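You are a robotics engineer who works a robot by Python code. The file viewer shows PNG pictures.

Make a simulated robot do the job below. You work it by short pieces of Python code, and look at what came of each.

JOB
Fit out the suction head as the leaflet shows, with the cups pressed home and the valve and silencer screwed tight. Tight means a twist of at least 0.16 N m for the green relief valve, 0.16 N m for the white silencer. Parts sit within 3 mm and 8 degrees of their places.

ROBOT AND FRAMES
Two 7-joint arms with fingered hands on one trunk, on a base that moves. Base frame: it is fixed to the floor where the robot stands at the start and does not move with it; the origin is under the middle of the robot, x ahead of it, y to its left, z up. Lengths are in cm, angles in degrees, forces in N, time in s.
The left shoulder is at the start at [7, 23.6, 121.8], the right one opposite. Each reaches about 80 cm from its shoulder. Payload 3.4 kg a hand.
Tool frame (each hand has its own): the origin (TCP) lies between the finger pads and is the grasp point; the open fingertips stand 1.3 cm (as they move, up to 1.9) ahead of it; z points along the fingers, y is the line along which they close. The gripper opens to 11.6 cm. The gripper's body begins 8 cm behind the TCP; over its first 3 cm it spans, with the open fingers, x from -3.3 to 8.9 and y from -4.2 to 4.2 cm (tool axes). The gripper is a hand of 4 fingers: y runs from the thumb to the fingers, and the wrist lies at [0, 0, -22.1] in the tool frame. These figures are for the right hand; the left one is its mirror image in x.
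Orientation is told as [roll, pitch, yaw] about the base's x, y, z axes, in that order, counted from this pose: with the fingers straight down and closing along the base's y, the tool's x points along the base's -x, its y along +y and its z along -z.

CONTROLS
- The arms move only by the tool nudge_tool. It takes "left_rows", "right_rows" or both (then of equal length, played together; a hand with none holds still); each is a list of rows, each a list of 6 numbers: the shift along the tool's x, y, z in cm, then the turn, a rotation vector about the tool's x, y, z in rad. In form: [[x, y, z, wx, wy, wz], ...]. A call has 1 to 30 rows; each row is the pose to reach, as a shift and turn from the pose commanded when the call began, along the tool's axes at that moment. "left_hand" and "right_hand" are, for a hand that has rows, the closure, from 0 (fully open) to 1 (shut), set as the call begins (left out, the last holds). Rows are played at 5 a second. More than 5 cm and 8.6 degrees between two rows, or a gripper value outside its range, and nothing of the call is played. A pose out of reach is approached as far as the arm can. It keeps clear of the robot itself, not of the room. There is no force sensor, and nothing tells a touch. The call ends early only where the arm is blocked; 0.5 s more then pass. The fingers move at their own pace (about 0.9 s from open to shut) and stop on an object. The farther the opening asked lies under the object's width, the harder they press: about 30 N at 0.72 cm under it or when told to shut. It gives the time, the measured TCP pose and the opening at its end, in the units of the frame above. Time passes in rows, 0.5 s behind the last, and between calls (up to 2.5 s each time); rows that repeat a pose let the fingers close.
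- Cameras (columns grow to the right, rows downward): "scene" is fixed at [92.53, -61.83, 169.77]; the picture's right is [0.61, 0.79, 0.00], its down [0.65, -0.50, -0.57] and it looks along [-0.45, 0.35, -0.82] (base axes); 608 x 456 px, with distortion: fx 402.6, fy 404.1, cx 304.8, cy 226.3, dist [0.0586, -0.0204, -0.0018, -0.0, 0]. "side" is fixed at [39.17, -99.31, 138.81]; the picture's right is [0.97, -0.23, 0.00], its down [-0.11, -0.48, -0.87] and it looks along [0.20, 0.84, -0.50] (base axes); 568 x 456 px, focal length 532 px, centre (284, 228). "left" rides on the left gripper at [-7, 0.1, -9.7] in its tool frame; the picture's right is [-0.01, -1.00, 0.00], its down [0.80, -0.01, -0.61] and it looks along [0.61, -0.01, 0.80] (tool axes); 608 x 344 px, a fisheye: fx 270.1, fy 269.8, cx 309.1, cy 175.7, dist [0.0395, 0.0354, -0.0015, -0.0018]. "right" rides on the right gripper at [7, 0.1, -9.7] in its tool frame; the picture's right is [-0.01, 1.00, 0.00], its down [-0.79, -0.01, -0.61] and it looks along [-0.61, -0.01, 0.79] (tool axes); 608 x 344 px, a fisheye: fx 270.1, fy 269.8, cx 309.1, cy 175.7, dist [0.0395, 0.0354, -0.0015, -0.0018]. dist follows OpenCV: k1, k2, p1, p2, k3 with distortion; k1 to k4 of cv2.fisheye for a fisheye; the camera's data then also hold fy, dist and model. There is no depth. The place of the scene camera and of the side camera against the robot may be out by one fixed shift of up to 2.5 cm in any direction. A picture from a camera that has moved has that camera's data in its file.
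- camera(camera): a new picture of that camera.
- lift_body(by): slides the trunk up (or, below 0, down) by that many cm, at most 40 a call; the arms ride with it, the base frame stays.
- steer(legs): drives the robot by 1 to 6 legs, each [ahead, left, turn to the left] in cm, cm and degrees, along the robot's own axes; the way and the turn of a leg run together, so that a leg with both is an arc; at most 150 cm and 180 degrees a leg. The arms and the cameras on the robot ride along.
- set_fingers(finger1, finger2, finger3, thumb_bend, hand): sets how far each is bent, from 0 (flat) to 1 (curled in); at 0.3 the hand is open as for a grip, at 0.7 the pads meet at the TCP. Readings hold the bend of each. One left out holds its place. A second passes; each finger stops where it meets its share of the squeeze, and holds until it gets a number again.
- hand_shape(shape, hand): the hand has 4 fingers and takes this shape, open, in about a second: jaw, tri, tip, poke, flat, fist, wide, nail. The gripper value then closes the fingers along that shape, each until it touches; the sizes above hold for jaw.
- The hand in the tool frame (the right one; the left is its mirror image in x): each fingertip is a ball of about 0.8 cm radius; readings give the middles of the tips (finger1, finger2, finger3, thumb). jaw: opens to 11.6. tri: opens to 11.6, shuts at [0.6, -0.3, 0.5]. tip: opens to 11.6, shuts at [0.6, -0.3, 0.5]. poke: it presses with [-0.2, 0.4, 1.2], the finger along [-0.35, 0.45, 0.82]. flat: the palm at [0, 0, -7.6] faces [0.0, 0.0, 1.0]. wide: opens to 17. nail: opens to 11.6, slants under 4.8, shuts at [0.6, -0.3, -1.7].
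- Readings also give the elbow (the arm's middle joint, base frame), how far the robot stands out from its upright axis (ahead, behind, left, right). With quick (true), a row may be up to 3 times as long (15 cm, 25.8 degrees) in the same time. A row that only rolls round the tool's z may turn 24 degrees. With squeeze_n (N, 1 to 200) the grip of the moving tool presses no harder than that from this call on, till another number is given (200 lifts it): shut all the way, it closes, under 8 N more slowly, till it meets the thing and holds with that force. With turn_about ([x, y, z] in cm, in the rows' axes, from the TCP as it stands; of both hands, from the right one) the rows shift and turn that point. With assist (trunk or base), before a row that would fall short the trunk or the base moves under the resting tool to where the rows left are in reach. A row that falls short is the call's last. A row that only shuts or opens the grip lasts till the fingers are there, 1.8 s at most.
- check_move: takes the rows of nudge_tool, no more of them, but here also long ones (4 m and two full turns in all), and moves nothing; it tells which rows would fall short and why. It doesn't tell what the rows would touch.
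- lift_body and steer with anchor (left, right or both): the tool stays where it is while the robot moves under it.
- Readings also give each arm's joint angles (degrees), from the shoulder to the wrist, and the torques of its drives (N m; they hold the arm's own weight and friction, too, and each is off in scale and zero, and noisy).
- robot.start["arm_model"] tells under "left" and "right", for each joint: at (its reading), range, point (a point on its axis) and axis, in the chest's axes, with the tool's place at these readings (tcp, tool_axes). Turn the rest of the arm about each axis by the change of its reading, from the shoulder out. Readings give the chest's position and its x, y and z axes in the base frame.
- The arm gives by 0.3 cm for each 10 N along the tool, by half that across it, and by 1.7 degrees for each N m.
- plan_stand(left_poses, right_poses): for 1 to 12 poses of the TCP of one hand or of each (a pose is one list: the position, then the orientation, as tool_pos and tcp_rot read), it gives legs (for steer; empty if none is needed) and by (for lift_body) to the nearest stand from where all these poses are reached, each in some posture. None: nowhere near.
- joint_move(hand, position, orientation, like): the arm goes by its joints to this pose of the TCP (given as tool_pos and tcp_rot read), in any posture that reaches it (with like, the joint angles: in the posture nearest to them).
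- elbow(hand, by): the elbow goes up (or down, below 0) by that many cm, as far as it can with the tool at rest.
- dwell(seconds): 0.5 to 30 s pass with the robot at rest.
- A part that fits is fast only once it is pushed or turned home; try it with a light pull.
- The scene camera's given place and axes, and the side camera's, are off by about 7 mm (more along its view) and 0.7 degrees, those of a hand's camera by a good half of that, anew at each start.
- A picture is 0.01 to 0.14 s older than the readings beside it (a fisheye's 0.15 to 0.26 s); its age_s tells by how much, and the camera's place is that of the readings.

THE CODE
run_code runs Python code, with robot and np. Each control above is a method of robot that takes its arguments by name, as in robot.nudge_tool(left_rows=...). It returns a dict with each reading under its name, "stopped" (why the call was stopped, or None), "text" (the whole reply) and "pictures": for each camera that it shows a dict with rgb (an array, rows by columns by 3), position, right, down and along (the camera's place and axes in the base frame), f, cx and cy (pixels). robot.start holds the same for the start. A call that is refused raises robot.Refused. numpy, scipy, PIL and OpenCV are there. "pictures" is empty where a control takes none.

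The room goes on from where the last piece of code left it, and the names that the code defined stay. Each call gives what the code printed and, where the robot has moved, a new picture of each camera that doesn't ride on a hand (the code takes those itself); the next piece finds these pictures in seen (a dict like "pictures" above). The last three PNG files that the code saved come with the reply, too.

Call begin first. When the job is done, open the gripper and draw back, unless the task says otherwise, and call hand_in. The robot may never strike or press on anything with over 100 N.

Request:
begin()

```text
The code runs in /workdir/runs/start0.
t: 0.0
left_tool_pos: [48.89, 7.17, 115.59]
left_tcp_rot: [0.1, 0.1, 0.0]
left_width: 11.6
left_shape: jaw
left_bend: [0.3, 0.3, 0.3, 0.3]
left_fingertips: [[-1.92, 6.6, 0.52], [1.92, 6.55, 0.54], [1.94, -6.59, 0.5], [-1.92, -6.59, 0.5]]
left_joint angles: [95.6, 20.3, -68.5, 81.5, -88.1, 113.9, -27.4]
left_joint torques: [14.9, 0.79, 5.06, 0.08, 0.1, -0.08, -0.02]
left_elbow: [33.59, 30.75, 125.69]
right_tool_pos: [32.85, -34.31, 119.13]
right_tcp_rot: [0.1, 0.2, 0.0]
right_width: 11.58
right_shape: jaw
right_bend: [0.3, 0.3, 0.3, 0.3]
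right_fingertips: [[1.99, 6.62, 0.5], [-1.85, 6.62, 0.5], [-1.9, -6.6, 0.53], [1.9, -6.58, 0.51]]
right_joint angles: [16.9, 117.4, 9.7, 120.1, -52.9, 98.5, 121.2]
right_joint torques: [4.18, 6.34, 5.01, -3.77, 0.06, 0.07, 0.1]
right_elbow: [5.75, -47.56, 134.94]
trunk travel left (down, up): [-72.5, 21.5]
robot x, y, heading: [-0.2, 0.36, 0.1]
stands out: [58.5, 26.3, 37.8, 55.4]
chest position: [0.36, -0.11, 121.8]
chest axes: [[1.0, 0.0, -0.0023], [0.0, 1.0, 0.001], [0.0023, -0.001, 1.0]]
at 0 s; pictures: scene, side
```

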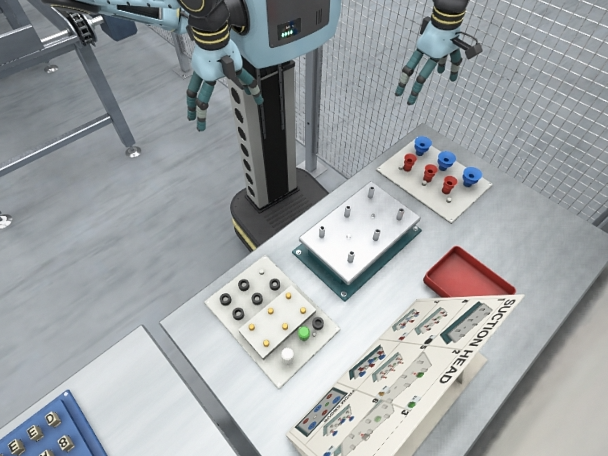

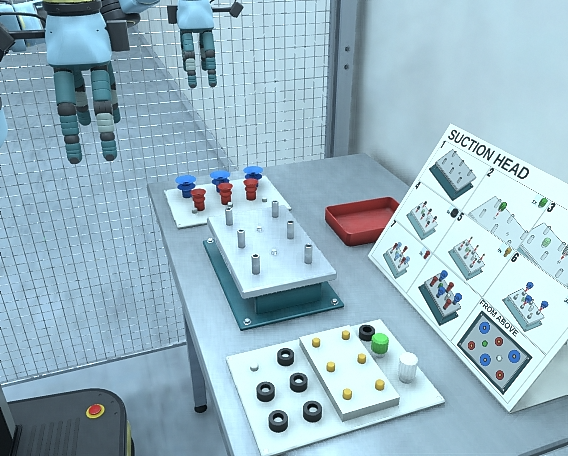

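```python
import cv2, json
from PIL import Image
print(robot.start.keys())
for k,v in robot.start['pictures'].items():
    print(k, {a:b for a,b in v.items() if a!='rgb'})
print(json.dumps(robot.start['arm_model']))
def save(rgb,name,scale=1,crop=None):
    im=rgb
    if crop is not None:
        x0,y0,x1,y1=crop; im=im[y0:y1,x0:x1]
    im=cv2.resize(np.ascontiguousarray(im),None,fx=scale,fy=scale,interpolation=cv2.INTER_CUBIC)
    Image.fromarray(im).save(name)
L=robot.camera(camera='left'); R=robot.camera(camera='right')
print(L.keys()); print(L['text'])
print({a:b for a,b in L['pictures']['left'].items() if a!='rgb'})
save(L['pictures']['left']['rgb'],'l.png',2)
save(R['pictures']['right']['rgb'],'r.png',2)
save(robot.start['pictures']['side']['rgb'],'s.png',4,(360,110,568,420))
```

```text
dict_keys(['stopped', 'text', 't', 'left_tool_pos', 'left_tcp_rot', 'left_width', 'left_shape', 'left_bend', 'left_fingertips', 'left_joint angles', 'left_joint torques', 'left_elbow', 'right_tool_pos', 'right_tcp_rot', 'right_width', 'right_shape', 'right_bend', 'right_fingertips', 'right_joint angles', 'right_joint torques', 'right_elbow', 'trunk travel left (down, up)', 'robot x, y, heading', 'stands out', 'chest position', 'chest axes', 'pictures', 'arm_model'])
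scene {'position': array([ 92.53, -61.83, 169.77]), 'right': array([0.6117, 0.7911, 0.    ]), 'down': array([ 0.648 , -0.5011, -0.5735]), 'along': array([-0.4537,  0.3508, -0.8192]), 'f': 402.6, 'cx': 304.8, 'cy': 226.3, 'fy': 404.1, 'dist': array([ 0.0586, -0.0204, -0.0018, -0.    ,  0.    ]), 'model': 'radial', 'age_s': 0.103}
right {'position': array([ 25.77, -34.21, 128.96]), 'right': array([0.0082, 1.    , 0.001 ]), 'down': array([ 0.7961, -0.0071,  0.6051]), 'along': array([ 0.6051, -0.0042, -0.7961]), 'f': 270.1, 'cx': 309.1, 'cy': 175.7, 'fy': 269.8, 'dist': array([ 0.0395,  0.0354, -0.0015, -0.0018]), 'model': 'fisheye', 'age_s': 0.232}
left {'position': array([ 56.  ,   7.3 , 125.33]), 'right': array([ 8.7e-03, -1.0e+00, -5.0e-04]), 'down': array([-0.7939, -0.0072,  0.6081]), 'along': array([-0.6081, -0.0049, -0.7939]), 'f': 270.1, 'cx': 309.1, 'cy': 175.7, 'fy': 269.8, 'dist': array([ 0.0395,  0.0354, -0.0015, -0.0018]), 'model': 'fisheye', 'age_s': 0.192}
side {'position': array([ 39.17, -99.31, 138.81]), 'right': array([ 0.973 , -0.2306,  0.    ]), 'down': array([-0.1146, -0.4835, -0.8678]), 'along': array([ 0.2001,  0.8444, -0.4969]), 'f': 532.0, 'cx': 284.0, 'cy': 228.0, 'age_s': 0.099}
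{"left": {"at": [95.56, 20.29, -68.49, 81.47, -88.12, 113.87, -27.44], "range": [[-66.0, 170.0], [-23.0, 147.0], [-147.0, 147.0], [2.0, 144.0], [-164.0, 164.0], [-115.0, 115.0], [-172.0, 172.0]], "point": [[6.72, 17.04, 0.01], [6.72, 23.73, 0.0], [14.38, 26.58, 0.76], [33.06, 30.72, 3.68], [39.66, 24.2, 7.72], [48.33, 7.46, 16.13], [48.35, 7.45, 10.63]], "axis": [[0.0, -1.0, 0.001], [-0.0992, 0.001, 0.9951], [-0.9333, -0.3468, -0.0927], [0.2188, -0.3449, -0.9128], [-0.4199, 0.8111, -0.4071], [0.8875, 0.4609, 0.0028], [-0.0037, 0.0011, 1.0]], "slides": [false, false, false, false, false, false, false], "tcp": [48.41, 7.43, -6.02], "tool_axes": [[-1.0, 0.0, -0.0037], [0.0, 1.0, -0.0011], [0.0037, -0.0011, -1.0]]}, "right": {"at": [16.85, 117.43, 9.68, 120.12, -52.93, 98.53, 121.21], "range": [[-66.0, 170.0], [-23.0, 147.0], [-147.0, 147.0], [2.0, 144.0], [-164.0, 164.0], [-115.0, 115.0], [-172.0, 172.0]], "point": [[6.72, -16.79, 0.04], [6.72, -23.48, 0.05], [5.61, -30.76, 3.67], [5.62, -47.52, 13.36], [14.79, -44.63, 16.54], [32.23, -34.05, 19.65], [32.25, -34.06, 14.15]], "axis": [[0.0, -1.0, 0.001], [-0.9564, -0.0003, -0.2921], [-0.1346, -0.8871, 0.4415], [-0.4164, 0.455, 0.7872], [0.8453, 0.5125, 0.1509], [-0.5181, 0.8553, -0.0027], [0.0036, -0.001, -1.0]], "slides": [false, false, false, false, false, false, false], "tcp": [32.31, -34.08, -2.49], "tool_axes": [[-1.0, 0.0, -0.0036], [0.0, 1.0, -0.001], [0.0036, -0.001, -1.0]]}}
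dict_keys(['stopped', 'text', 'taken', 'pictures'])
taken
{'position': array([ 56.  ,   7.3 , 125.33]), 'right': array([ 8.7e-03, -1.0e+00, -5.0e-04]), 'down': array([-0.7939, -0.0072,  0.6081]), 'along': array([-0.6081, -0.0049, -0.7939]), 'f': 270.1, 'cx': 309.1, 'cy': 175.7, 'fy': 269.8, 'dist': array([ 0.0395,  0.0354, -0.0015, -0.0018]), 'model': 'fisheye', 'age_s': 0.192}
at 0 s; pictures: l.png, r.png, s.png
```

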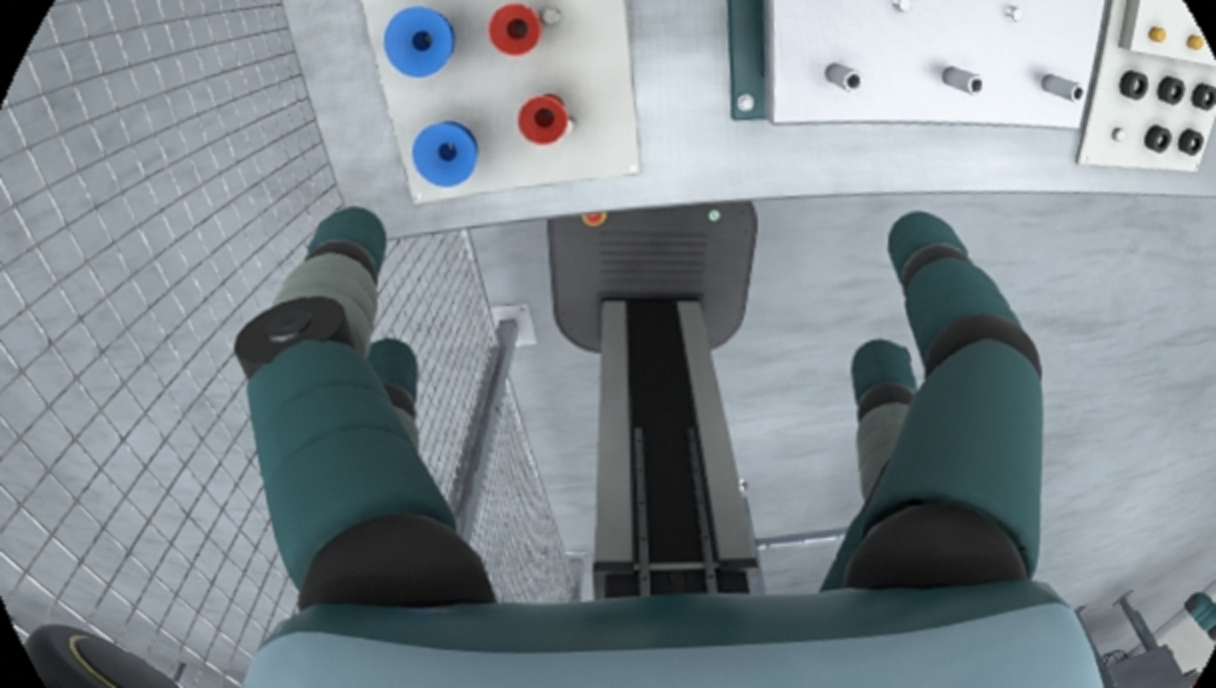

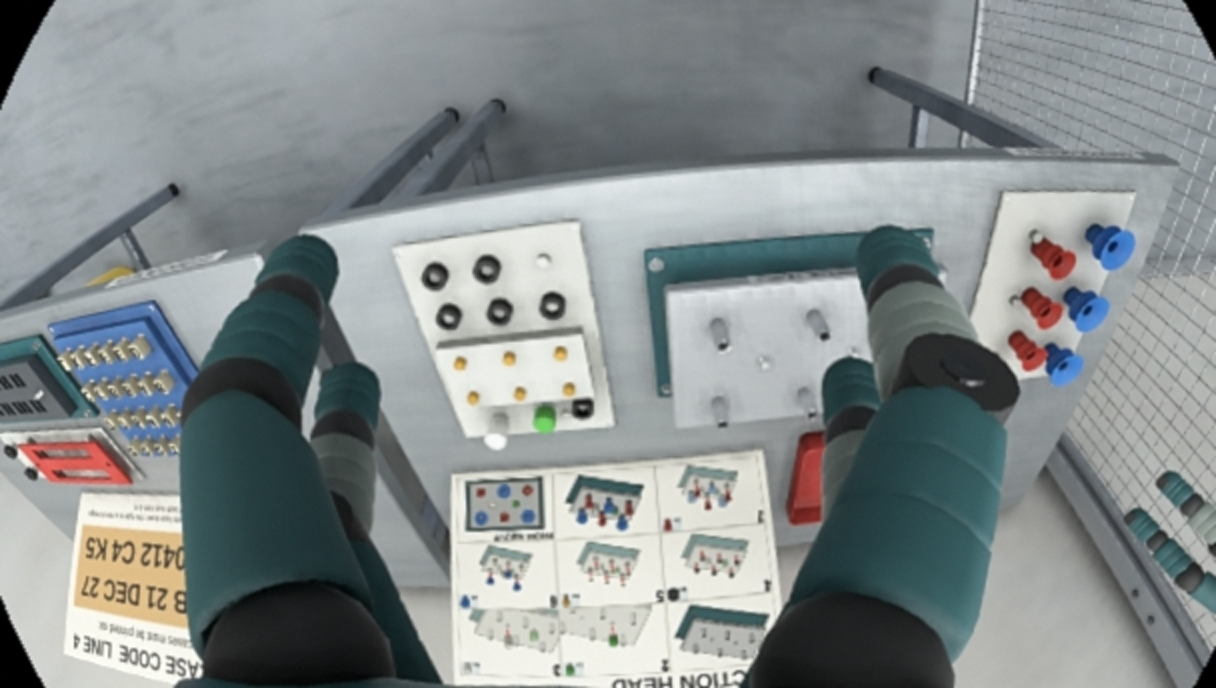

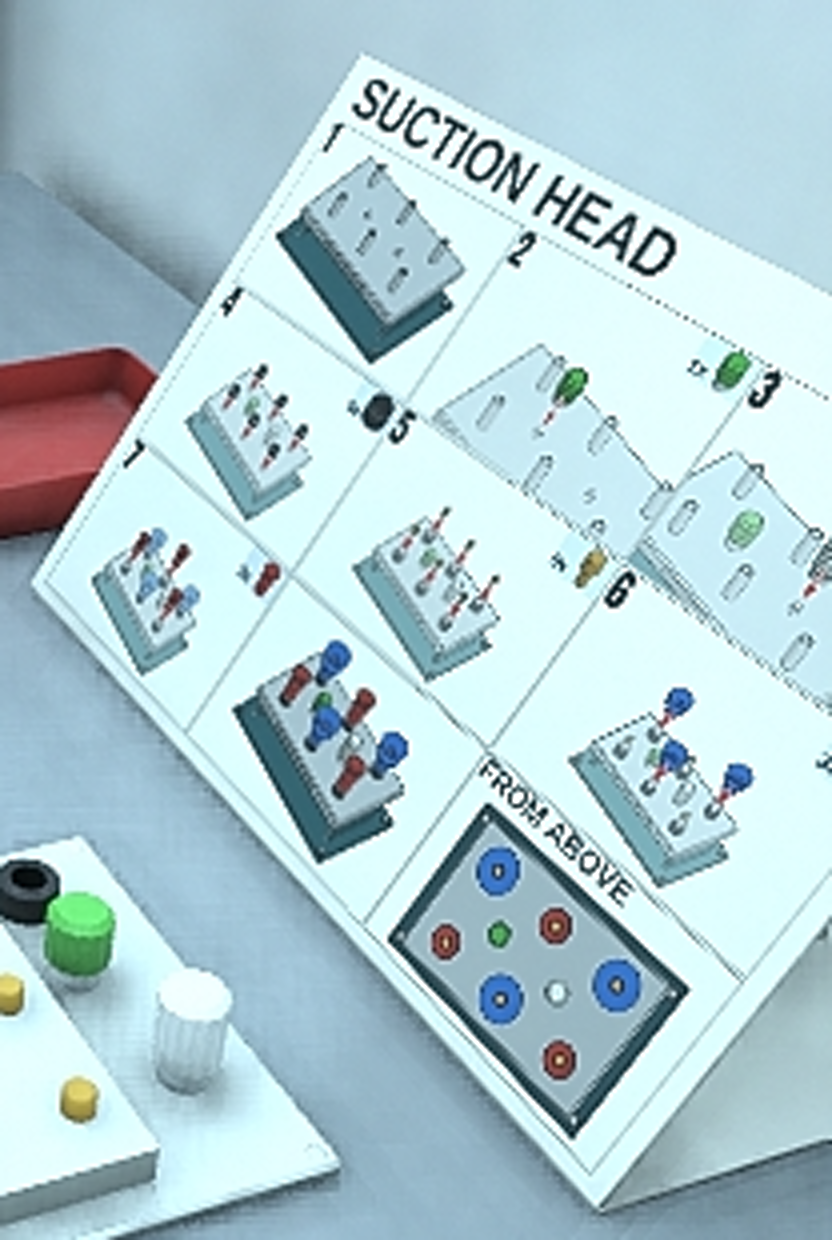

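```python
from scipy.spatial.transform import Rotation as Rot
from scipy.optimize import least_squares
R0=np.diag([-1.,1,-1])
def rpy2R(r): return Rot.from_euler('xyz',r,degrees=True).as_matrix()@R0
def R2rpy(R): return Rot.from_matrix(R@R0.T).as_euler('xyz',degrees=True)
def camR(c): return np.stack([c['right'],c['down'],c['along']],1)
def proj(c,P):
    P=np.atleast_2d(np.array(P,float)); q=(P-c['position'])@camR(c)
    fy=c.get('fy',c['f']); m=c.get('model')
    if m=='fisheye':
        r=np.hypot(q[:,0],q[:,1]); th=np.arctan2(r,q[:,2]); k=c['dist']
        thd=th*(1+k[0]*th**2+k[1]*th**4+k[2]*th**6+k[3]*th**8)
        s=thd/np.maximum(r,1e-9); x=q[:,0]*s; y=q[:,1]*s
    else:
        x=q[:,0]/q[:,2]; y=q[:,1]/q[:,2]
        if m=='radial':
            k1,k2,p1,p2,k3=c['dist']; r2=x*x+y*y; s=1+k1*r2+k2*r2**2+k3*r2**3
            x,y=x*s+2*p1*x*y+p2*(r2+2*x*x), y*s+p1*(r2+2*y*y)+2*p2*x*y
    return np.stack([c['f']*x+c['cx'],fy*y+c['cy']],1)
def ray(c,uv):
    fy=c.get('fy',c['f']); m=c.get('model')
    x=(uv[0]-c['cx'])/c['f']; y=(uv[1]-c['cy'])/fy
    if m=='fisheye':
        thd=np.hypot(x,y); k=c['dist']; th=thd
        for _ in range(30):
            f=th*(1+k[0]*th**2+k[1]*th**4+k[2]*th**6+k[3]*th**8)-thd
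            df=1+3*k[0]*th**2+5*k[1]*th**4+7*k[2]*th**6+9*k[3]*th**8
            th-=f/df
        s=np.sin(th)/max(thd,1e-9); d=np.array([x*s,y*s,np.cos(th)])
    else:
        if m=='radial':
            p=cv2.undistortPoints(np.array([[[x,y]]],float),np.eye(3),np.array(c['dist']))[0,0]; x,y=p
        d=np.array([x,y,1.])
    d=camR(c)@d
    return d/np.linalg.norm(d)
def onz(c,uv,z):
    d=ray(c,uv); return c['position']+d*(z-c['position'][2])/d[2]
def tri(obs):
    A=np.zeros((3,3)); b=np.zeros(3)
    for c,uv in obs:
        d=ray(c,uv); M=np.eye(3)-np.outer(d,d); A+=M; b+=M@c['position']
    P=np.linalg.solve(A,b)
    return P,[np.round(proj(c,P)[0]-uv,1) for c,uv in obs]
S0=robot.start['pictures']; sc=S0['scene']; sd=S0['side']; r0=R['pictures']['right']; l0=L['pictures']['left']
np.set_printoptions(precision=2,suppress=True,linewidth=160)
print('green',tri([(sc,(303,331)),(sd,(380,338)),(r0,(272,211))]))
print('white',tri([(sc,(287,352)),(sd,(408,358)),(r0,(248,220))]))
print('stem near right',tri([(sc,(322,228)),(sd,(255,256)),(r0,(362,173)),(l0,(538,46))]))
print('stem far right',tri([(sc,(351,253)),(sd,(308,246)),(r0,(361,211))]))
print('tray corner',tri([(sc,(265,256)),(sd,(227,355)),(r0,(290,111)),(l0,(539,82))]))
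print('leaflet BL',tri([(sd,(368,256)),(r0,(382,226))]))
print('leaflet BR',tri([(sd,(510,412)),(r0,(226,237)),(sc,(287,434))]))
print('leaflet TL',tri([(sd,(451,124)),(sc,(524,295))]))
print('blue',tri([(sc,(423,142)),(sd,(186,180)),(r0,(557,123)),(l0,(222,77))]))
save(sc['rgb'],'sc.png',3,(190,110,540,456))
save(sd['rgb'],'s.png',3,(140,140,460,456))
```

```text
green (array([ 67.58, -43.05,  85.63]), [array([-0.1,  1.1]), array([ 2. , -5.1]), array([-1.1, -3.5])])
white (array([ 69.4 , -48.67,  86.61]), [array([-0.4,  1.6]), array([ 2.2, -6.5]), array([-1. , -3.9])])
stem near right (array([ 52.71, -25.49,  91.48]), [array([1.4, 2.1]), array([ 5.9, -5. ]), array([-1.3, -4.8]), array([-1.1,  6.6])])
stem far right (array([ 61.56, -24.73,  91.72]), [array([-0.1,  0.4]), array([ 2.9, -4.9]), array([-1.3, -4.7])])
tray corner (array([ 45.55, -37.97,  81.98]), [array([0.7, 1.9]), array([ 5.1, -3.2]), array([-0.4, -3. ]), array([-0.5,  3.8])])
leaflet BL (array([ 76.7 , -15.99,  82.07]), [array([ 2.8, -4.7]), array([-1.3, -4. ])])
leaflet BR (array([ 80.77, -57.34,  82.42]), [array([ 2.2, -7. ]), array([-0.4, -3.3]), array([-1.1,  1.8])])
leaflet TL (array([ 91.27, -14.  , 106.51]), [array([0.5, 0.4]), array([-0. , -0.7])])
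blue (array([43.82, 20.49, 85.45]), [array([1.2, 1.2]), array([ 2.4, -2.3]), array([-0.6, -2.9]), array([1.1, 3.8])])
at 0 s; pictures: sc.png, s.png
```

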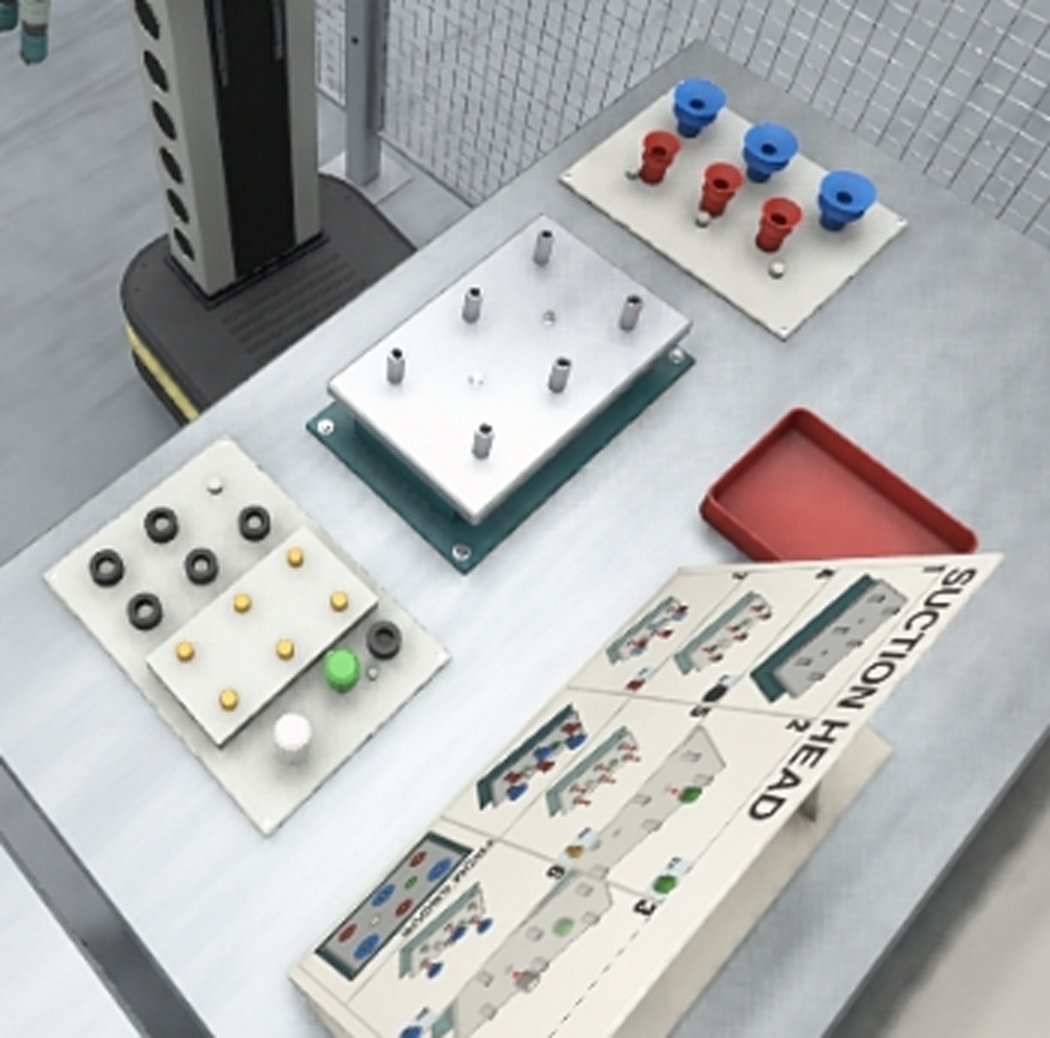

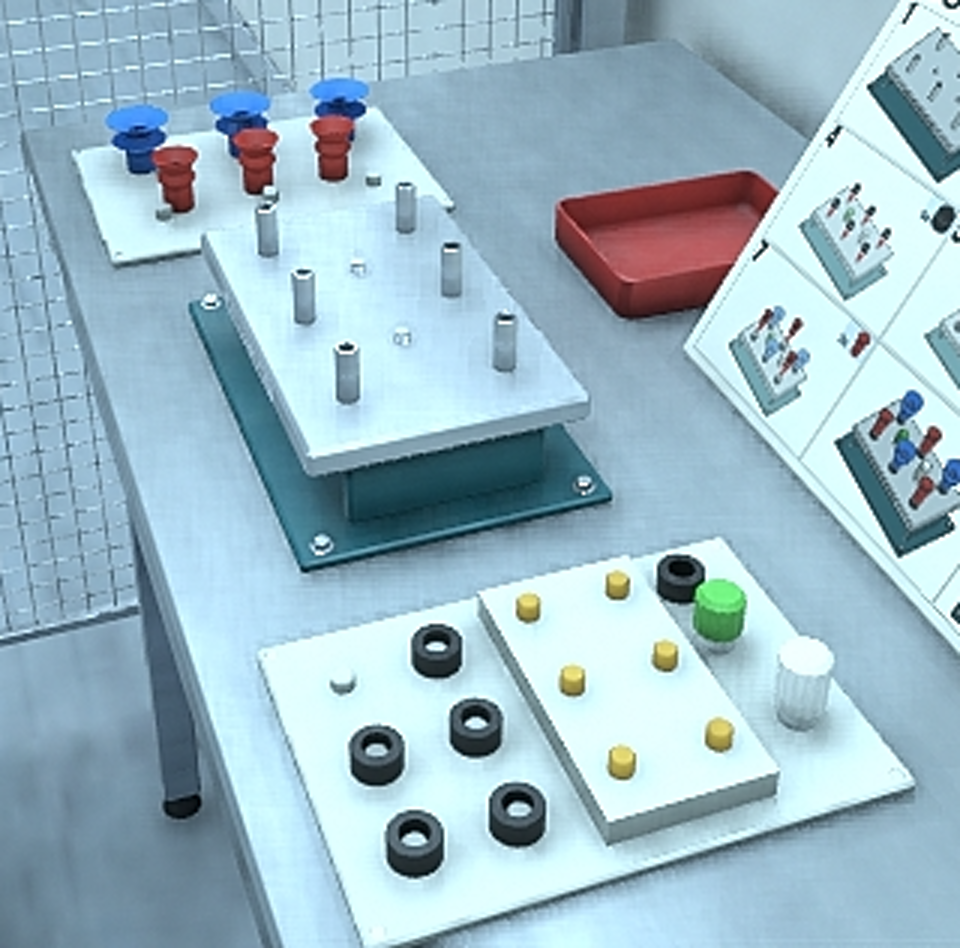

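```python
ST={'last':robot.start}
CMD={h:[np.array(robot.start[h+'_tool_pos'],float),rpy2R(robot.start[h+'_tcp_rot'])] for h in('left','right')}
def meas(h,r=None):
    r=r or ST['last']; return np.array(r[h+'_tool_pos'],float),rpy2R(r[h+'_tcp_rot'])
def sync(h): CMD[h]=list(meas(h))
def upd(r):
    ST['last']=r
    if r.get('stopped'): print('STOPPED:',r['stopped'])
    return r
def mkrows(h,poses):
    p0,Rm=CMD[h]
    return [list(map(float,np.r_[Rm.T@(np.array(p)-p0),Rot.from_matrix(Rm.T@Rr).as_rotvec()])) for p,Rr in poses]
def interp(p0,Ra,p1,Rb,step=3.,astep=7.):
    rv=Rot.from_matrix(Ra.T@Rb).as_rotvec()
    n=max(1,int(np.ceil(max(np.linalg.norm(p1-p0)/step,np.degrees(np.linalg.norm(rv))/astep)-1e-9)))
    return [(p0+(p1-p0)*i/n,Ra@Rot.from_rotvec(rv*i/n).as_matrix()) for i in range(1,n+1)]
def play(h,poses,grip=None,**kw):
    r=None
    for i in range(0,len(poses),30):
        ch=poses[i:i+30]; a={h+'_rows':mkrows(h,ch)}
        if grip is not None and i==0: a[h+'_hand']=float(grip)
        r=upd(robot.nudge_tool(**a,**kw))
        if r.get('stopped'):
            print(r['text']); sync(h); return r
        CMD[h]=[np.array(ch[-1][0],float),ch[-1][1]]
    return r
def go(h,p=None,rpy=None,step=3.,astep=7.,grip=None,hold=0,Rm=None,**kw):
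    p0,Ra=CMD[h]
    p1=p0 if p is None else np.array(p,float)
    Rb=Rm if Rm is not None else (Ra if rpy is None else rpy2R(rpy))
    poses=interp(p0,Ra,p1,Rb,step,astep); poses+= [poses[-1]]*hold
    return play(h,poses,grip,**kw)
def chk(h,lst):
    r=robot.check_move(**{h+'_rows':mkrows(h,[(np.array(p,float),rpy2R(o)) for p,o in lst])}); print(r['text']); return r
def show(h):
    r=ST['last']; p,Rm=meas(h)
    print('t',r['t'],h,'pos',r[h+'_tool_pos'],'rot',r[h+'_tcp_rot'],'w',r[h+'_width'],'err',p-CMD[h][0],'\n   q',r[h+'_joint angles'],'tau',r[h+'_joint torques'],'elb',r[h+'_elbow'])
PICS={}
def snap(cam,name=None,scale=2,crop=None,rot=False,key=None):
    c=robot.camera(camera=cam)['pictures'][cam]
    if cam in('left','right'):
        c['tcp']=meas(cam); c['tips']=ST['last'][cam+'_fingertips']
    if key: PICS[key]=c
    if name: save(c['rgb'][::-1,::-1] if rot else c['rgb'],name,scale,crop)
    return c
chk('right',[([50,-36,110],[0,-10,0]),([70,-37,103],[0,-20,0])])
go('right',[50,-36,110],[0,-10,0]); go('right',[70,-37,103],[0,-20,0]); show('right')
c=snap('right','r.png',2.5,rot=True,key='leaf1')
```

```text
right hand would fall short: row 2 (row 2: joint 1, 2 at its end (1 is at the shoulder); short by 3.0 cm and 1.0 degrees; another posture of the arm reaches the last pose; with assist the robot looks for a place from which the rows are in reach)
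right fingertips at the last pose, as now bent (base frame): [[68.3, -30.3, 102.0], [71.9, -30.3, 103.4], [71.9, -43.5, 103.4], [68.3, -43.5, 102.1]]
t 4.9 right pos [67.32, -36.96, 103.94] rot [-0.1, -19.0, 0.3] w 11.58 err [-2.68  0.04  0.94] 
   q [-65.2, 146.5, 40.6, 51.8, -53.6, 59.0, 95.6] tau [14.02, 2.11, 4.4, -4.42, 0.09, -0.28, 0.06] elb [29.42, -37.33, 129.67]
at 5 s; pictures: scene, side, r.png
```

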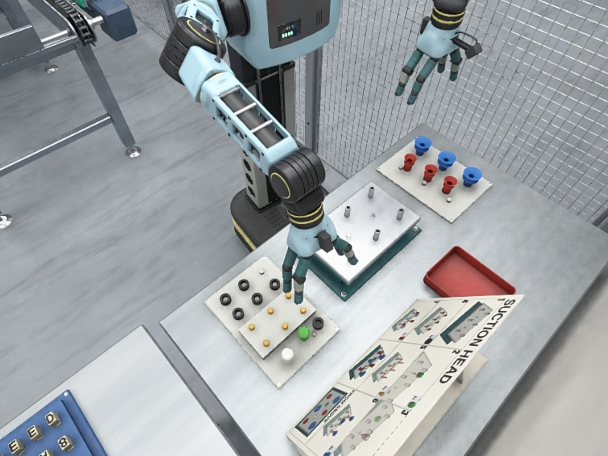

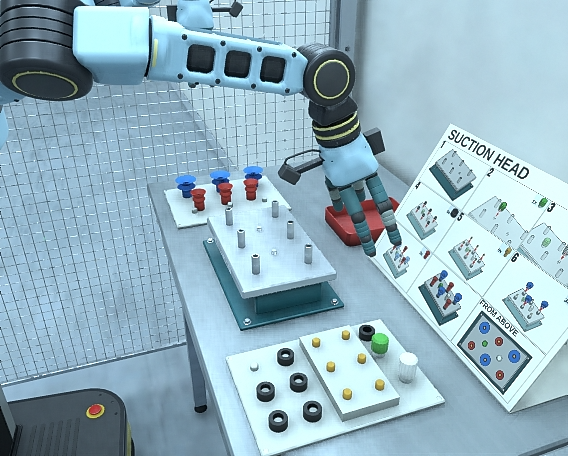

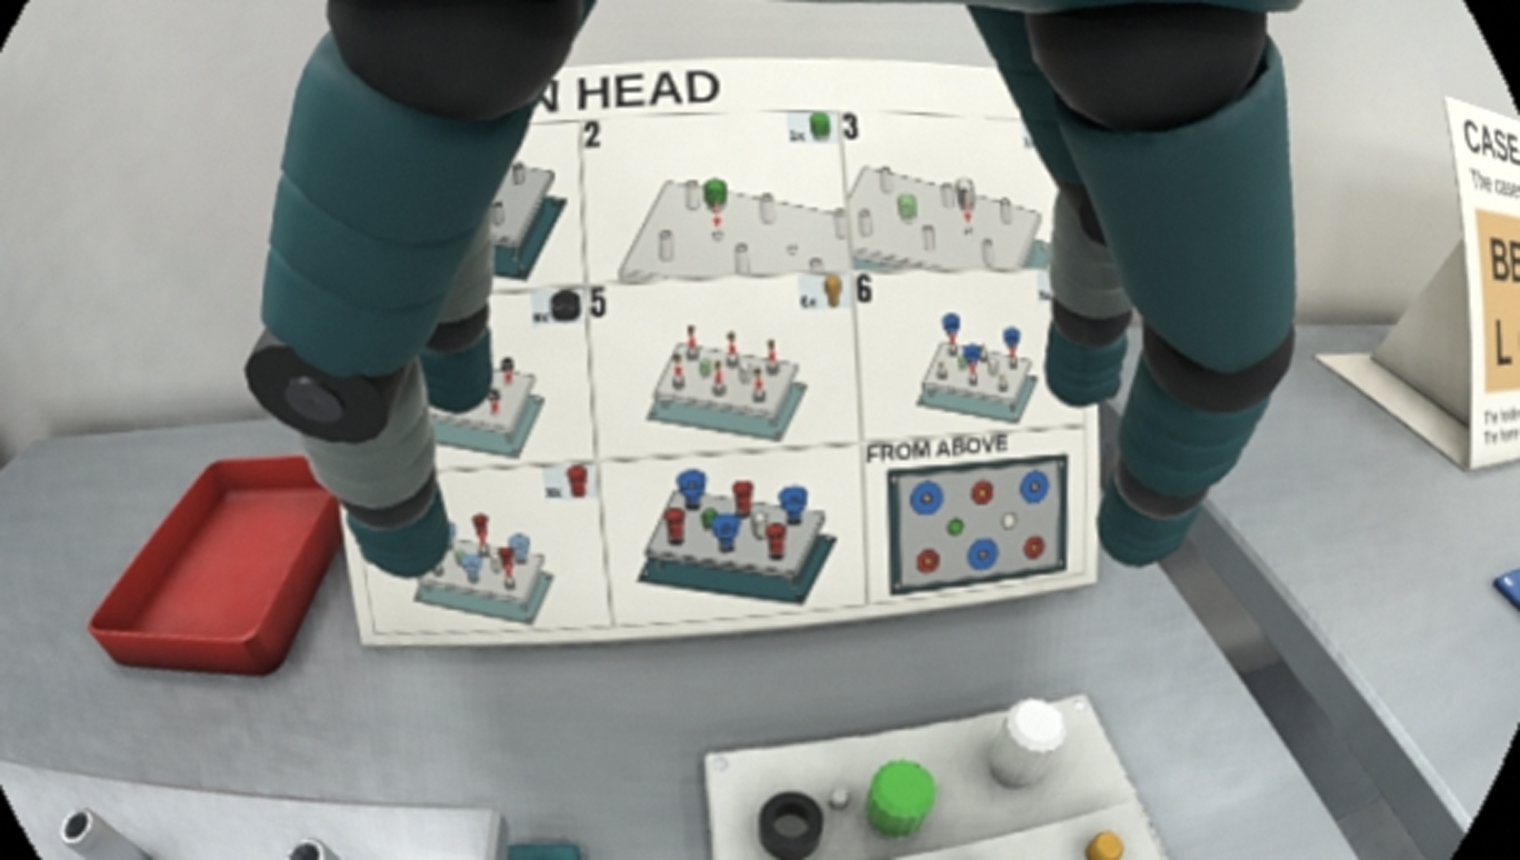

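```python
print(ST['last']['text'])
sync('right')
AM=robot.start['arm_model']
def fk(h,q,full=False):
    m=AM[h]; T=np.eye(4); pts=[]
    for i in range(7):
        a=np.array(m['axis'][i]); a=a/np.linalg.norm(a); p=np.array(m['point'][i])
        pts.append(T[:3,:3]@p+T[:3,3])
        Rr=Rot.from_rotvec(a*np.radians(q[i]-m['at'][i])).as_matrix()
        Ti=np.eye(4); Ti[:3,:3]=Rr; Ti[:3,3]=p-Rr@p; T=T@Ti
    p=T[:3,:3]@np.array(m['tcp'])+T[:3,3]; Rm=T[:3,:3]@np.array(m['tool_axes']).T
    return (p,Rm,np.array(pts)) if full else (p,Rm)
r=ST['last']; p,Rm=fk('right',r['right_joint angles']); print(p+r['chest position'],R2rpy(Rm))
def ik(h,p,Rm,chest,q0=None,n=30,seed=0):
    rg=np.array(AM[h]['range']); rng=np.random.default_rng(seed); out=[]
    mid=rg.mean(1); half=(rg[:,1]-rg[:,0])/2
    def res(q):
        a,b=fk(h,q); return np.r_[a+chest-p,20*Rot.from_matrix(b@Rm.T).as_rotvec(),0.02*((q-mid)/half)**3]
    for k in range(n):
        s=np.clip(q0,rg[:,0]+1,rg[:,1]-1) if (q0 is not None and k==0) else rg[:,0]+rng.random(7)*2*half
        o=least_squares(res,s,bounds=(rg[:,0],rg[:,1]),max_nfev=60)
        if np.linalg.norm(o.fun[:6])<0.1 and not any(np.abs(o.x-x).max()<15 for x in out): out.append(o.x)
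    return out
for q in ik('right',np.array([57,-20,95.]),rpy2R([0,0,0]),np.array([15,0,121.8]),n=20):
    print(q.round(0),fk('right',q,True)[2][3]+[15,0,121.8])
save(PICS['leaf1']['rgb'][::-1,::-1],'r.png',5,(150,30,450,260))
```

```text
t: 4.9
left_tool_pos: [48.96, 7.19, 115.66]
left_tcp_rot: [0.1, 0.1, 0.0]
left_width: 11.6
left_shape: jaw
left_bend: [0.3, 0.3, 0.3, 0.3]
left_fingertips: [[-1.92, 6.6, 0.52], [1.92, 6.55, 0.54], [1.94, -6.59, 0.5], [-1.92, -6.59, 0.5]]
left_joint angles: [95.8, 20.3, -68.3, 81.7, -87.9, 114.1, -27.1]
left_joint torques: [14.65, 0.1, 4.65, -0.51, 0.01, -0.04, -0.08]
left_elbow: [33.53, 30.56, 125.47]
right_tool_pos: [67.32, -36.96, 103.94]
right_tcp_rot: [-0.1, -19.0, 0.3]
right_width: 11.58
right_shape: jaw
right_bend: [0.3, 0.3, 0.3, 0.3]
right_fingertips: [[1.99, 6.62, 0.5], [-1.85, 6.62, 0.5], [-1.9, -6.6, 0.53], [1.9, -6.58, 0.51]]
right_joint angles: [-65.2, 146.5, 40.6, 51.8, -53.6, 59.0, 95.6]
right_joint torques: [14.02, 2.11, 4.4, -4.42, 0.09, -0.28, 0.06]
right_elbow: [29.42, -37.33, 129.67]
right hand out of reach, approached as far as the arm can: row 8 (row 8: joint 1, 2 at its end (1 is at the shoulder); short by 2.8 cm and 1.0 degrees)
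right joints allow a turn about the tool's z of: [70.0, -260.0]
trunk travel left (down, up): [-72.5, 21.5]
robot x, y, heading: [-0.2, 0.36, 0.1]
stands out: [70.3, 26.3, 37.9, 44.6]
chest position: [0.4, -0.16, 121.61]
chest axes: [[1.0, 0.0, -0.0031], [0.0, 1.0, 0.0009], [0.0031, -0.0009, 1.0]]
[ 67.12 -36.85 104.38] [ -0.22 -19.28   0.2 ]
[ 122.   45. -136.  115.  -77.   61.  148.] [ 40.41 -41.38 131.16]
[-54. 138.  39. 115. -74.  58. 147.] [ 40.52 -40.33 132.76]
[  58.   53.  -63.  115. -106.   99.  147.] [ 38.24 -43.7  113.23]
[  45.   47.  -47.  115.   66. -108.  -36.] [ 37.52 -42.02 109.09]
[ 102.   54. -113.  115.  -89.   75.  150.] [ 39.81 -43.99 124.75]
at 5 s; pictures: r.png
```

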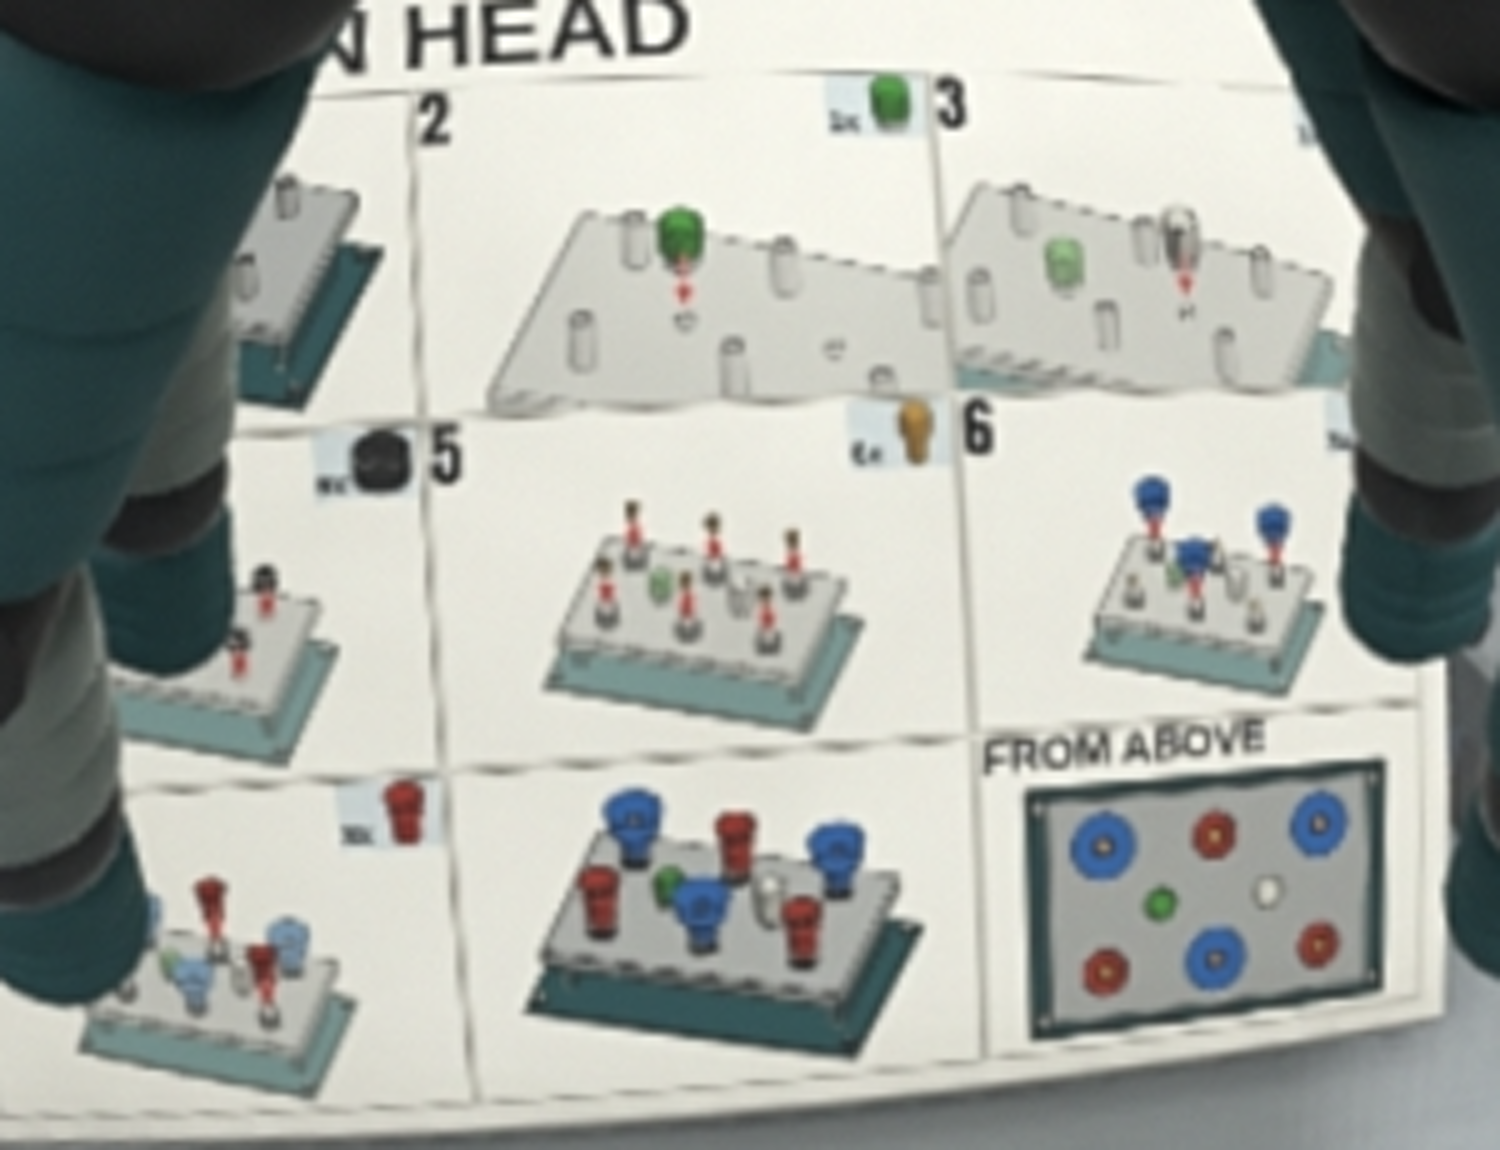

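```python
print('post',onz(l0,(255,161),0),onz(sc,(313,165),0))
print('fence bottom', onz(l0,(232,116),10), onz(r0,(486,60),10), onz(sd,(20,378),10),onz(sd,(170,350),10))
for uv in [(422,124),(159,321),(608,240),(500,400)]: print('table',uv,onz(sc,uv,81.7))
print('legs',onz(r0,(437,37),0),onz(r0,(249,53),0),onz(r0,(225,58),0),onz(sd,(200,410),0))
print('base front',onz(l0,(276,102),25),onz(l0,(378,102),25),onz(sc,(252,250),15),onz(sd,(131,420),25))
print('leaflet', [onz(sc,uv,81.7) for uv in [(424,280),(456,246),(515,290)]])
```

```text
post [-29.75  37.35   0.  ] [-32.49  40.8    0.  ]
fence bottom [ 3.12 43.55 10.  ] [47.16 50.59 10.  ] [-15.55  43.56  10.  ] [32.75 45.61 10.  ]
table (422, 124) [35.21 30.04 81.7 ]
table (159, 321) [ 44.22 -66.42  81.7 ]
table (608, 240) [94.37 34.22 81.7 ]
table (500, 400) [101.76 -19.06  81.7 ]
legs [40.79 27.06  0.  ] [ 50.8  -62.63   0.  ] [ 52.39 -74.68   0.  ] [40.44 25.79  0.  ]
base front [15.79 20.09 25.  ] [ 16.61 -20.58  25.  ] [  2.54 -22.31  15.  ] [22.16  4.12 25.  ]
leaflet [array([ 74.05, -10.92,  81.7 ]), array([72.34,  2.76, 81.7 ]), array([88.85,  4.06, 81.7 ])]
at 5 s; pictures: none, as the robot has not moved
```

```python
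def play(h,poses,grip=None,**kw):
    r=None
    for i in range(0,len(poses),30):
        ch=poses[i:i+30]; a={h+'_rows':mkrows(h,ch)}
        if grip is not None and i==0: a[h+'_hand']=float(grip)
        r=upd(robot.nudge_tool(**a,**kw))
        if r.get('stopped') or 'out of reach' in r['text'] or 'short by' in r['text']:
            print(r['text']); sync(h); raise RuntimeError('move fell short or was stopped')
        CMD[h]=[np.array(ch[-1][0],float),ch[-1][1]]
    return r
go('right',[45,-34,112],[0,0,0]); show('right')
go('left',[36,20,116]); show('left')
for q in ik('right',np.array([42,-30,112.]),rpy2R([0,0,30]),np.array([0.4,0,121.8]),n=20):
    print(q.round(0),fk('right',q,True)[2][3]+[0,0,121.8])
```

```text
t 7.1 right pos [45.17, -33.78, 112.09] rot [0.2, -0.3, 0.1] w 11.58 err [0.17 0.22 0.09] 
   q [-24.3, 125.9, 28.5, 101.8, -58.5, 82.7, 116.3] tau [8.23, 5.78, 5.96, -3.68, 0.13, 0.12, 0.08] elb [16.33, -44.97, 136.62]
STOPPED: stopped in row 6 (left hand): the arm was blocked; the commanded pose is now the measured one
t: 8.6
left_tool_pos: [42.58, 13.19, 115.64]
left_tcp_rot: [0.3, -0.3, 0.0]
left_width: 11.6
left_shape: jaw
left_bend: [0.3, 0.3, 0.3, 0.3]
left_fingertips: [[-1.92, 6.6, 0.52], [1.92, 6.55, 0.54], [1.94, -6.59, 0.5], [-1.92, -6.59, 0.5]]
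left_joint angles: [107.6, 40.3, -82.0, 104.4, -72.1, 105.0, -22.7]
left_joint torques: [11.74, 0.5, 5.41, -0.97, 0.16, 0.07, 0.02]
left_elbow: [28.44, 39.0, 129.05]
right_tool_pos: [45.14, -33.89, 112.24]
right_tcp_rot: [0.2, -0.2, -0.1]
right_width: 11.58
right_shape: jaw
right_bend: [0.3, 0.3, 0.3, 0.3]
right_fingertips: [[1.99, 6.62, 0.5], [-1.85, 6.62, 0.5], [-1.9, -6.6, 0.53], [1.9, -6.58, 0.51]]
right_joint angles: [-24.7, 125.4, 29.2, 101.8, -58.9, 83.2, 116.6]
right_joint torques: [9.01, 4.94, 5.75, -3.55, 0.05, 0.07, 0.1]
right_elbow: [16.2, -45.11, 136.32]
left joints allow a turn about the tool's z of: [150.0, -200.0]
trunk travel left (down, up): [-72.6, 21.4]
robot x, y, heading: [-0.2, 0.36, 0.1]
stands out: [52.1, 26.3, 45.5, 52.9]
chest position: [0.37, -0.23, 121.9]
chest axes: [[1.0, 0.0001, -0.0026], [-0.0001, 1.0, 0.0016], [0.0026, -0.0016, 1.0]]
stopped in row 6 (left hand): the arm was blocked; the commanded pose is now the measured one
Traceback (most recent call last):
  File "code6", line 13, in <module>
    go('left',[36,20,116]); show('left')
    ~~^^^^^^^^^^^^^^^^^^^^
  File "code3", line 33, in go
    return play(h,poses,grip,**kw)
  File "code6", line 9, in play
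    print(r['text']); sync(h); raise RuntimeError('move fell short or was stopped')
                               ^^^^^^^^^^^^^^^^^^^^^^^^^^^^^^^^^^^^^^^^^^^^^^^^^^^^
RuntimeError: move fell short or was stopped
at 9 s; pictures: scene, side
```

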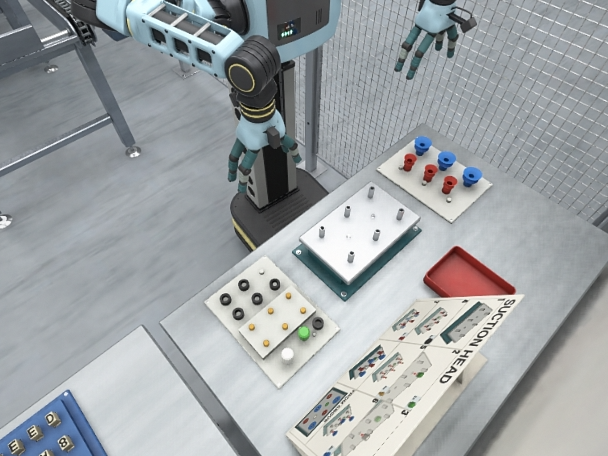

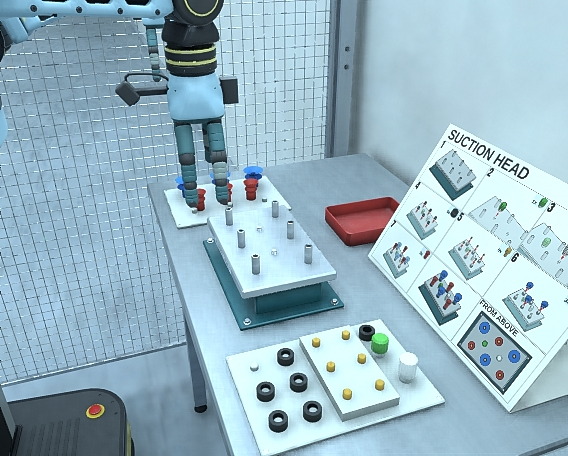

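```python
go('left',[47,9,115.6],step=2); show('left'); print(ST['last']['stands out'])
r=upd(robot.steer(legs=[[0,-10,0]])); print(r['text'])
sync('left'); sync('right')
```

```text
t 10.7 left pos [47.02, 9.12, 115.74] rot [0.2, -0.3, 0.0] w 11.6 err [0.02 0.12 0.14] 
   q [107.1, 28.5, -83.3, 89.6, -75.2, 104.5, -26.3] tau [13.93, 0.87, 5.25, -0.69, 0.17, 0.05, 0.07] elb [31.18, 34.1, 129.69]
[56.5, 26.3, 40.7, 52.8]
t: 12.6
left_tool_pos: [47.1, -0.85, 115.78]
left_tcp_rot: [0.2, -0.3, -0.1]
left_width: 11.6
left_shape: jaw
left_bend: [0.3, 0.3, 0.3, 0.3]
left_fingertips: [[-1.92, 6.6, 0.52], [1.92, 6.55, 0.54], [1.94, -6.59, 0.5], [-1.92, -6.59, 0.5]]
left_joint angles: [107.1, 28.5, -83.3, 89.5, -75.2, 104.5, -26.3]
left_joint torques: [13.51, 0.14, 5.15, -1.14, 0.08, -0.06, 0.1]
left_elbow: [31.32, 24.46, 129.61]
right_tool_pos: [45.05, -43.81, 112.13]
right_tcp_rot: [0.1, -0.2, -0.2]
right_width: 11.58
right_shape: jaw
right_bend: [0.3, 0.3, 0.3, 0.3]
right_fingertips: [[1.99, 6.62, 0.5], [-1.85, 6.62, 0.5], [-1.9, -6.6, 0.53], [1.9, -6.58, 0.51]]
right_joint angles: [-24.7, 125.4, 29.2, 101.9, -58.9, 83.2, 116.6]
right_joint torques: [8.56, 4.81, 5.45, -3.85, -0.03, 0.11, 0.07]
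right_elbow: [16.44, -55.0, 136.35]
trunk travel left (down, up): [-72.6, 21.4]
robot x, y, heading: [-0.36, -9.82, -0.2]
stands out: [56.5, 26.3, 40.8, 52.7]
chest position: [0.36, -10.06, 121.93]
chest axes: [[1.0, -0.0018, -0.0027], [0.0018, 1.0, -0.0002], [0.0027, 0.0001, 1.0]]
at 13 s; pictures: scene, side
```

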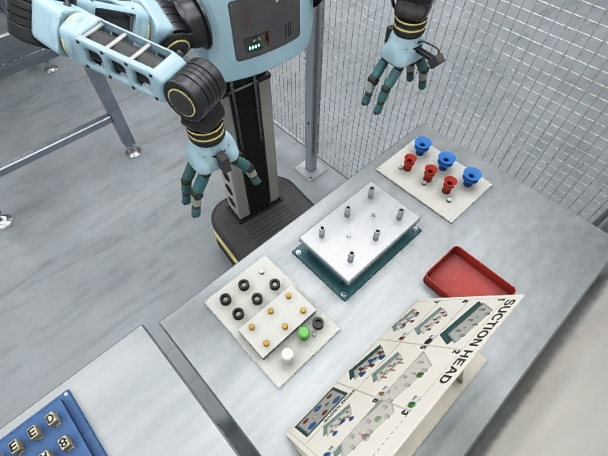

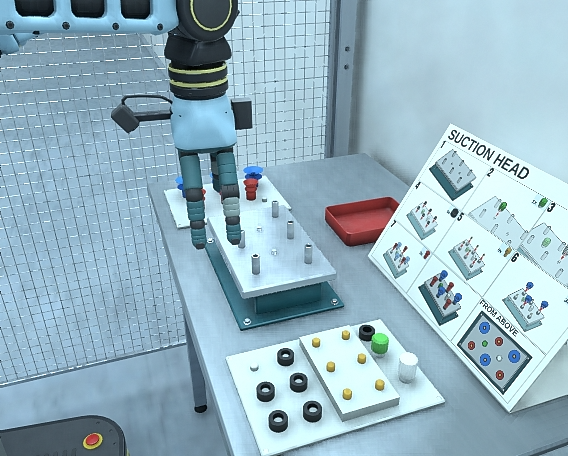

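```python
ch=np.array(ST['last']['chest position'])
sol=ik('right',np.array([42,-45,116.]),rpy2R([0,0,20]),ch,q0=[100,55,-110,110,-85,80,120],n=6)
for q in sol: print(q.round(0),fk('right',q,True)[2][3]+ch)
go('right',[42,-45,118])
r=upd(robot.joint_move(hand='right',position=[42,-45,118],orientation=[0,0,0],like=[110,60,-110,110,-75,85,130])); sync('right'); show('right')
for shp in ['tri','tip','nail']:
    r=upd(robot.hand_shape(shape=shp,hand='right')); print(shp,r['right_width'],r['right_bend'],r['right_fingertips'])
    for g in [0.5,0.7,0.8,0.9,1.0]:
        r=go('right',grip=g,hold=2); print('  ',g,r['right_width'],r['right_bend'],r['right_fingertips'])
        if g==0.8: snap('right',shp+'.png',2,rot=True)
```

```text
[ 124.   72. -100.  104.  -74.  108.  104.] [ 16.75 -58.61 127.83]
[ 155.  -22.  139.  104. -146.  -73. -155.] [ 19.93 -25.04 144.75]
[-23. 116.  38. 104. -63.  96.  99.] [ 14.47 -57.3  133.69]
t 17.8 right pos [42.01, -45.11, 118.11] rot [0.1, 0.2, -0.1] w 11.58 err [0. 0. 0.] 
   q [133.2, 69.3, -108.1, 101.7, -70.5, 108.9, 123.3] tau [7.98, -5.25, 6.24, -2.31, 0.04, 0.14, 0.07] elb [16.56, -58.11, 129.72]
tri 11.58 [0.3, 0.3, 0.3, 0.3] [[1.99, 6.62, 0.5], [-1.85, 6.62, 0.5], [-1.9, -6.6, 0.53], [1.9, -6.58, 0.51]]
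   0.5 5.75 [0.5, 0.5, 0.5, 0.5] [[1.91, 3.54, 0.5], [-1.87, 3.58, 0.46], [-1.9, -3.59, 0.48], [1.9, -3.66, 0.33]]
   0.7 3.43 [0.59, 0.59, 0.59, 0.58] [[1.94, 2.5, 0.54], [-1.83, 2.46, 0.49], [-1.89, -2.57, 0.47], [1.94, -2.54, 0.47]]
   0.8 2.31 [0.62, 0.62, 0.62, 0.62] [[1.88, 1.99, 0.57], [-1.89, 2.0, 0.42], [-1.89, -1.94, 0.5], [1.89, -1.98, 0.48]]
   0.9 1.13 [0.66, 0.66, 0.66, 0.66] [[1.86, 1.42, 0.45], [-1.97, 1.45, 0.5], [-1.88, -1.34, 0.5], [1.91, -1.42, 0.47]]
   1.0 0.0 [0.71, 0.71, 0.72, 0.71] [[1.86, 0.62, 0.44], [-1.85, 0.5, 0.37], [-1.95, -0.41, 0.37], [1.87, -0.3, 0.3]]
tip 11.41 [0.33, 0.33, 0.34, 0.31] [[2.0, 6.12, 0.54], [-1.93, 6.13, 0.57], [-1.89, -6.13, 0.74], [1.93, -6.28, 0.48]]
   0.5 5.66 [0.51, 0.51, 0.51, 0.5] [[1.87, 3.56, 0.44], [-1.94, 3.65, 0.53], [-1.95, -3.57, 0.44], [1.88, -3.68, 0.44]]
   0.7 3.46 [0.59, 0.59, 0.59, 0.58] [[1.9, 2.4, 0.37], [-1.94, 2.42, 0.42], [-1.88, -2.44, 0.36], [1.94, -2.53, 0.38]]
   0.8 2.13 [0.63, 0.63, 0.63, 0.63] [[1.84, 1.76, 0.51], [-1.88, 1.83, 0.53], [-1.99, -1.8, 0.53], [1.85, -1.88, 0.5]]
   0.9 1.11 [0.66, 0.66, 0.66, 0.66] [[1.95, 1.31, 0.58], [-1.93, 1.38, 0.43], [-1.82, -1.31, 0.56], [1.9, -1.29, 0.39]]
   1.0 0.01 [0.72, 0.72, 0.72, 0.73] [[1.92, 0.36, 0.4], [-1.84, 0.51, 0.42], [-1.84, -0.39, 0.42], [1.87, -0.43, 0.27]]
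nail 11.42 [0.34, 0.34, 0.34, 0.31] [[1.85, 6.1, 0.66], [-1.93, 5.98, 0.58], [-1.94, -5.96, 0.56], [1.93, -6.11, 0.6]]
   0.5 5.78 [0.51, 0.51, 0.51, 0.48] [[1.87, 3.63, -0.84], [-1.86, 3.6, -0.67], [-1.94, -3.61, -0.65], [1.91, -3.67, -0.77]]
   0.7 3.4 [0.62, 0.62, 0.62, 0.48] [[1.93, 2.53, -1.71], [-1.92, 2.51, -1.7], [-1.86, -2.46, -1.67], [1.94, -2.51, -1.7]]
   0.8 2.3 [0.67, 0.67, 0.67, 0.48] [[1.86, 2.02, -1.67], [-1.88, 1.91, -1.85], [-1.92, -1.86, -1.83], [1.86, -1.99, -1.73]]
   0.9 1.08 [0.72, 0.72, 0.72, 0.48] [[1.89, 1.29, -1.74], [-1.95, 1.3, -1.82], [-1.91, -1.23, -1.73], [1.91, -1.41, -1.67]]
   1.0 0.0 [0.77, 0.77, 0.77, 0.56] [[1.87, 0.47, -1.93], [-1.89, 0.54, -1.99], [-1.89, -0.54, -1.89], [1.85, -0.48, -1.94]]
at 42 s; pictures: scene, side, tri.png, tip.png, nail.png
```

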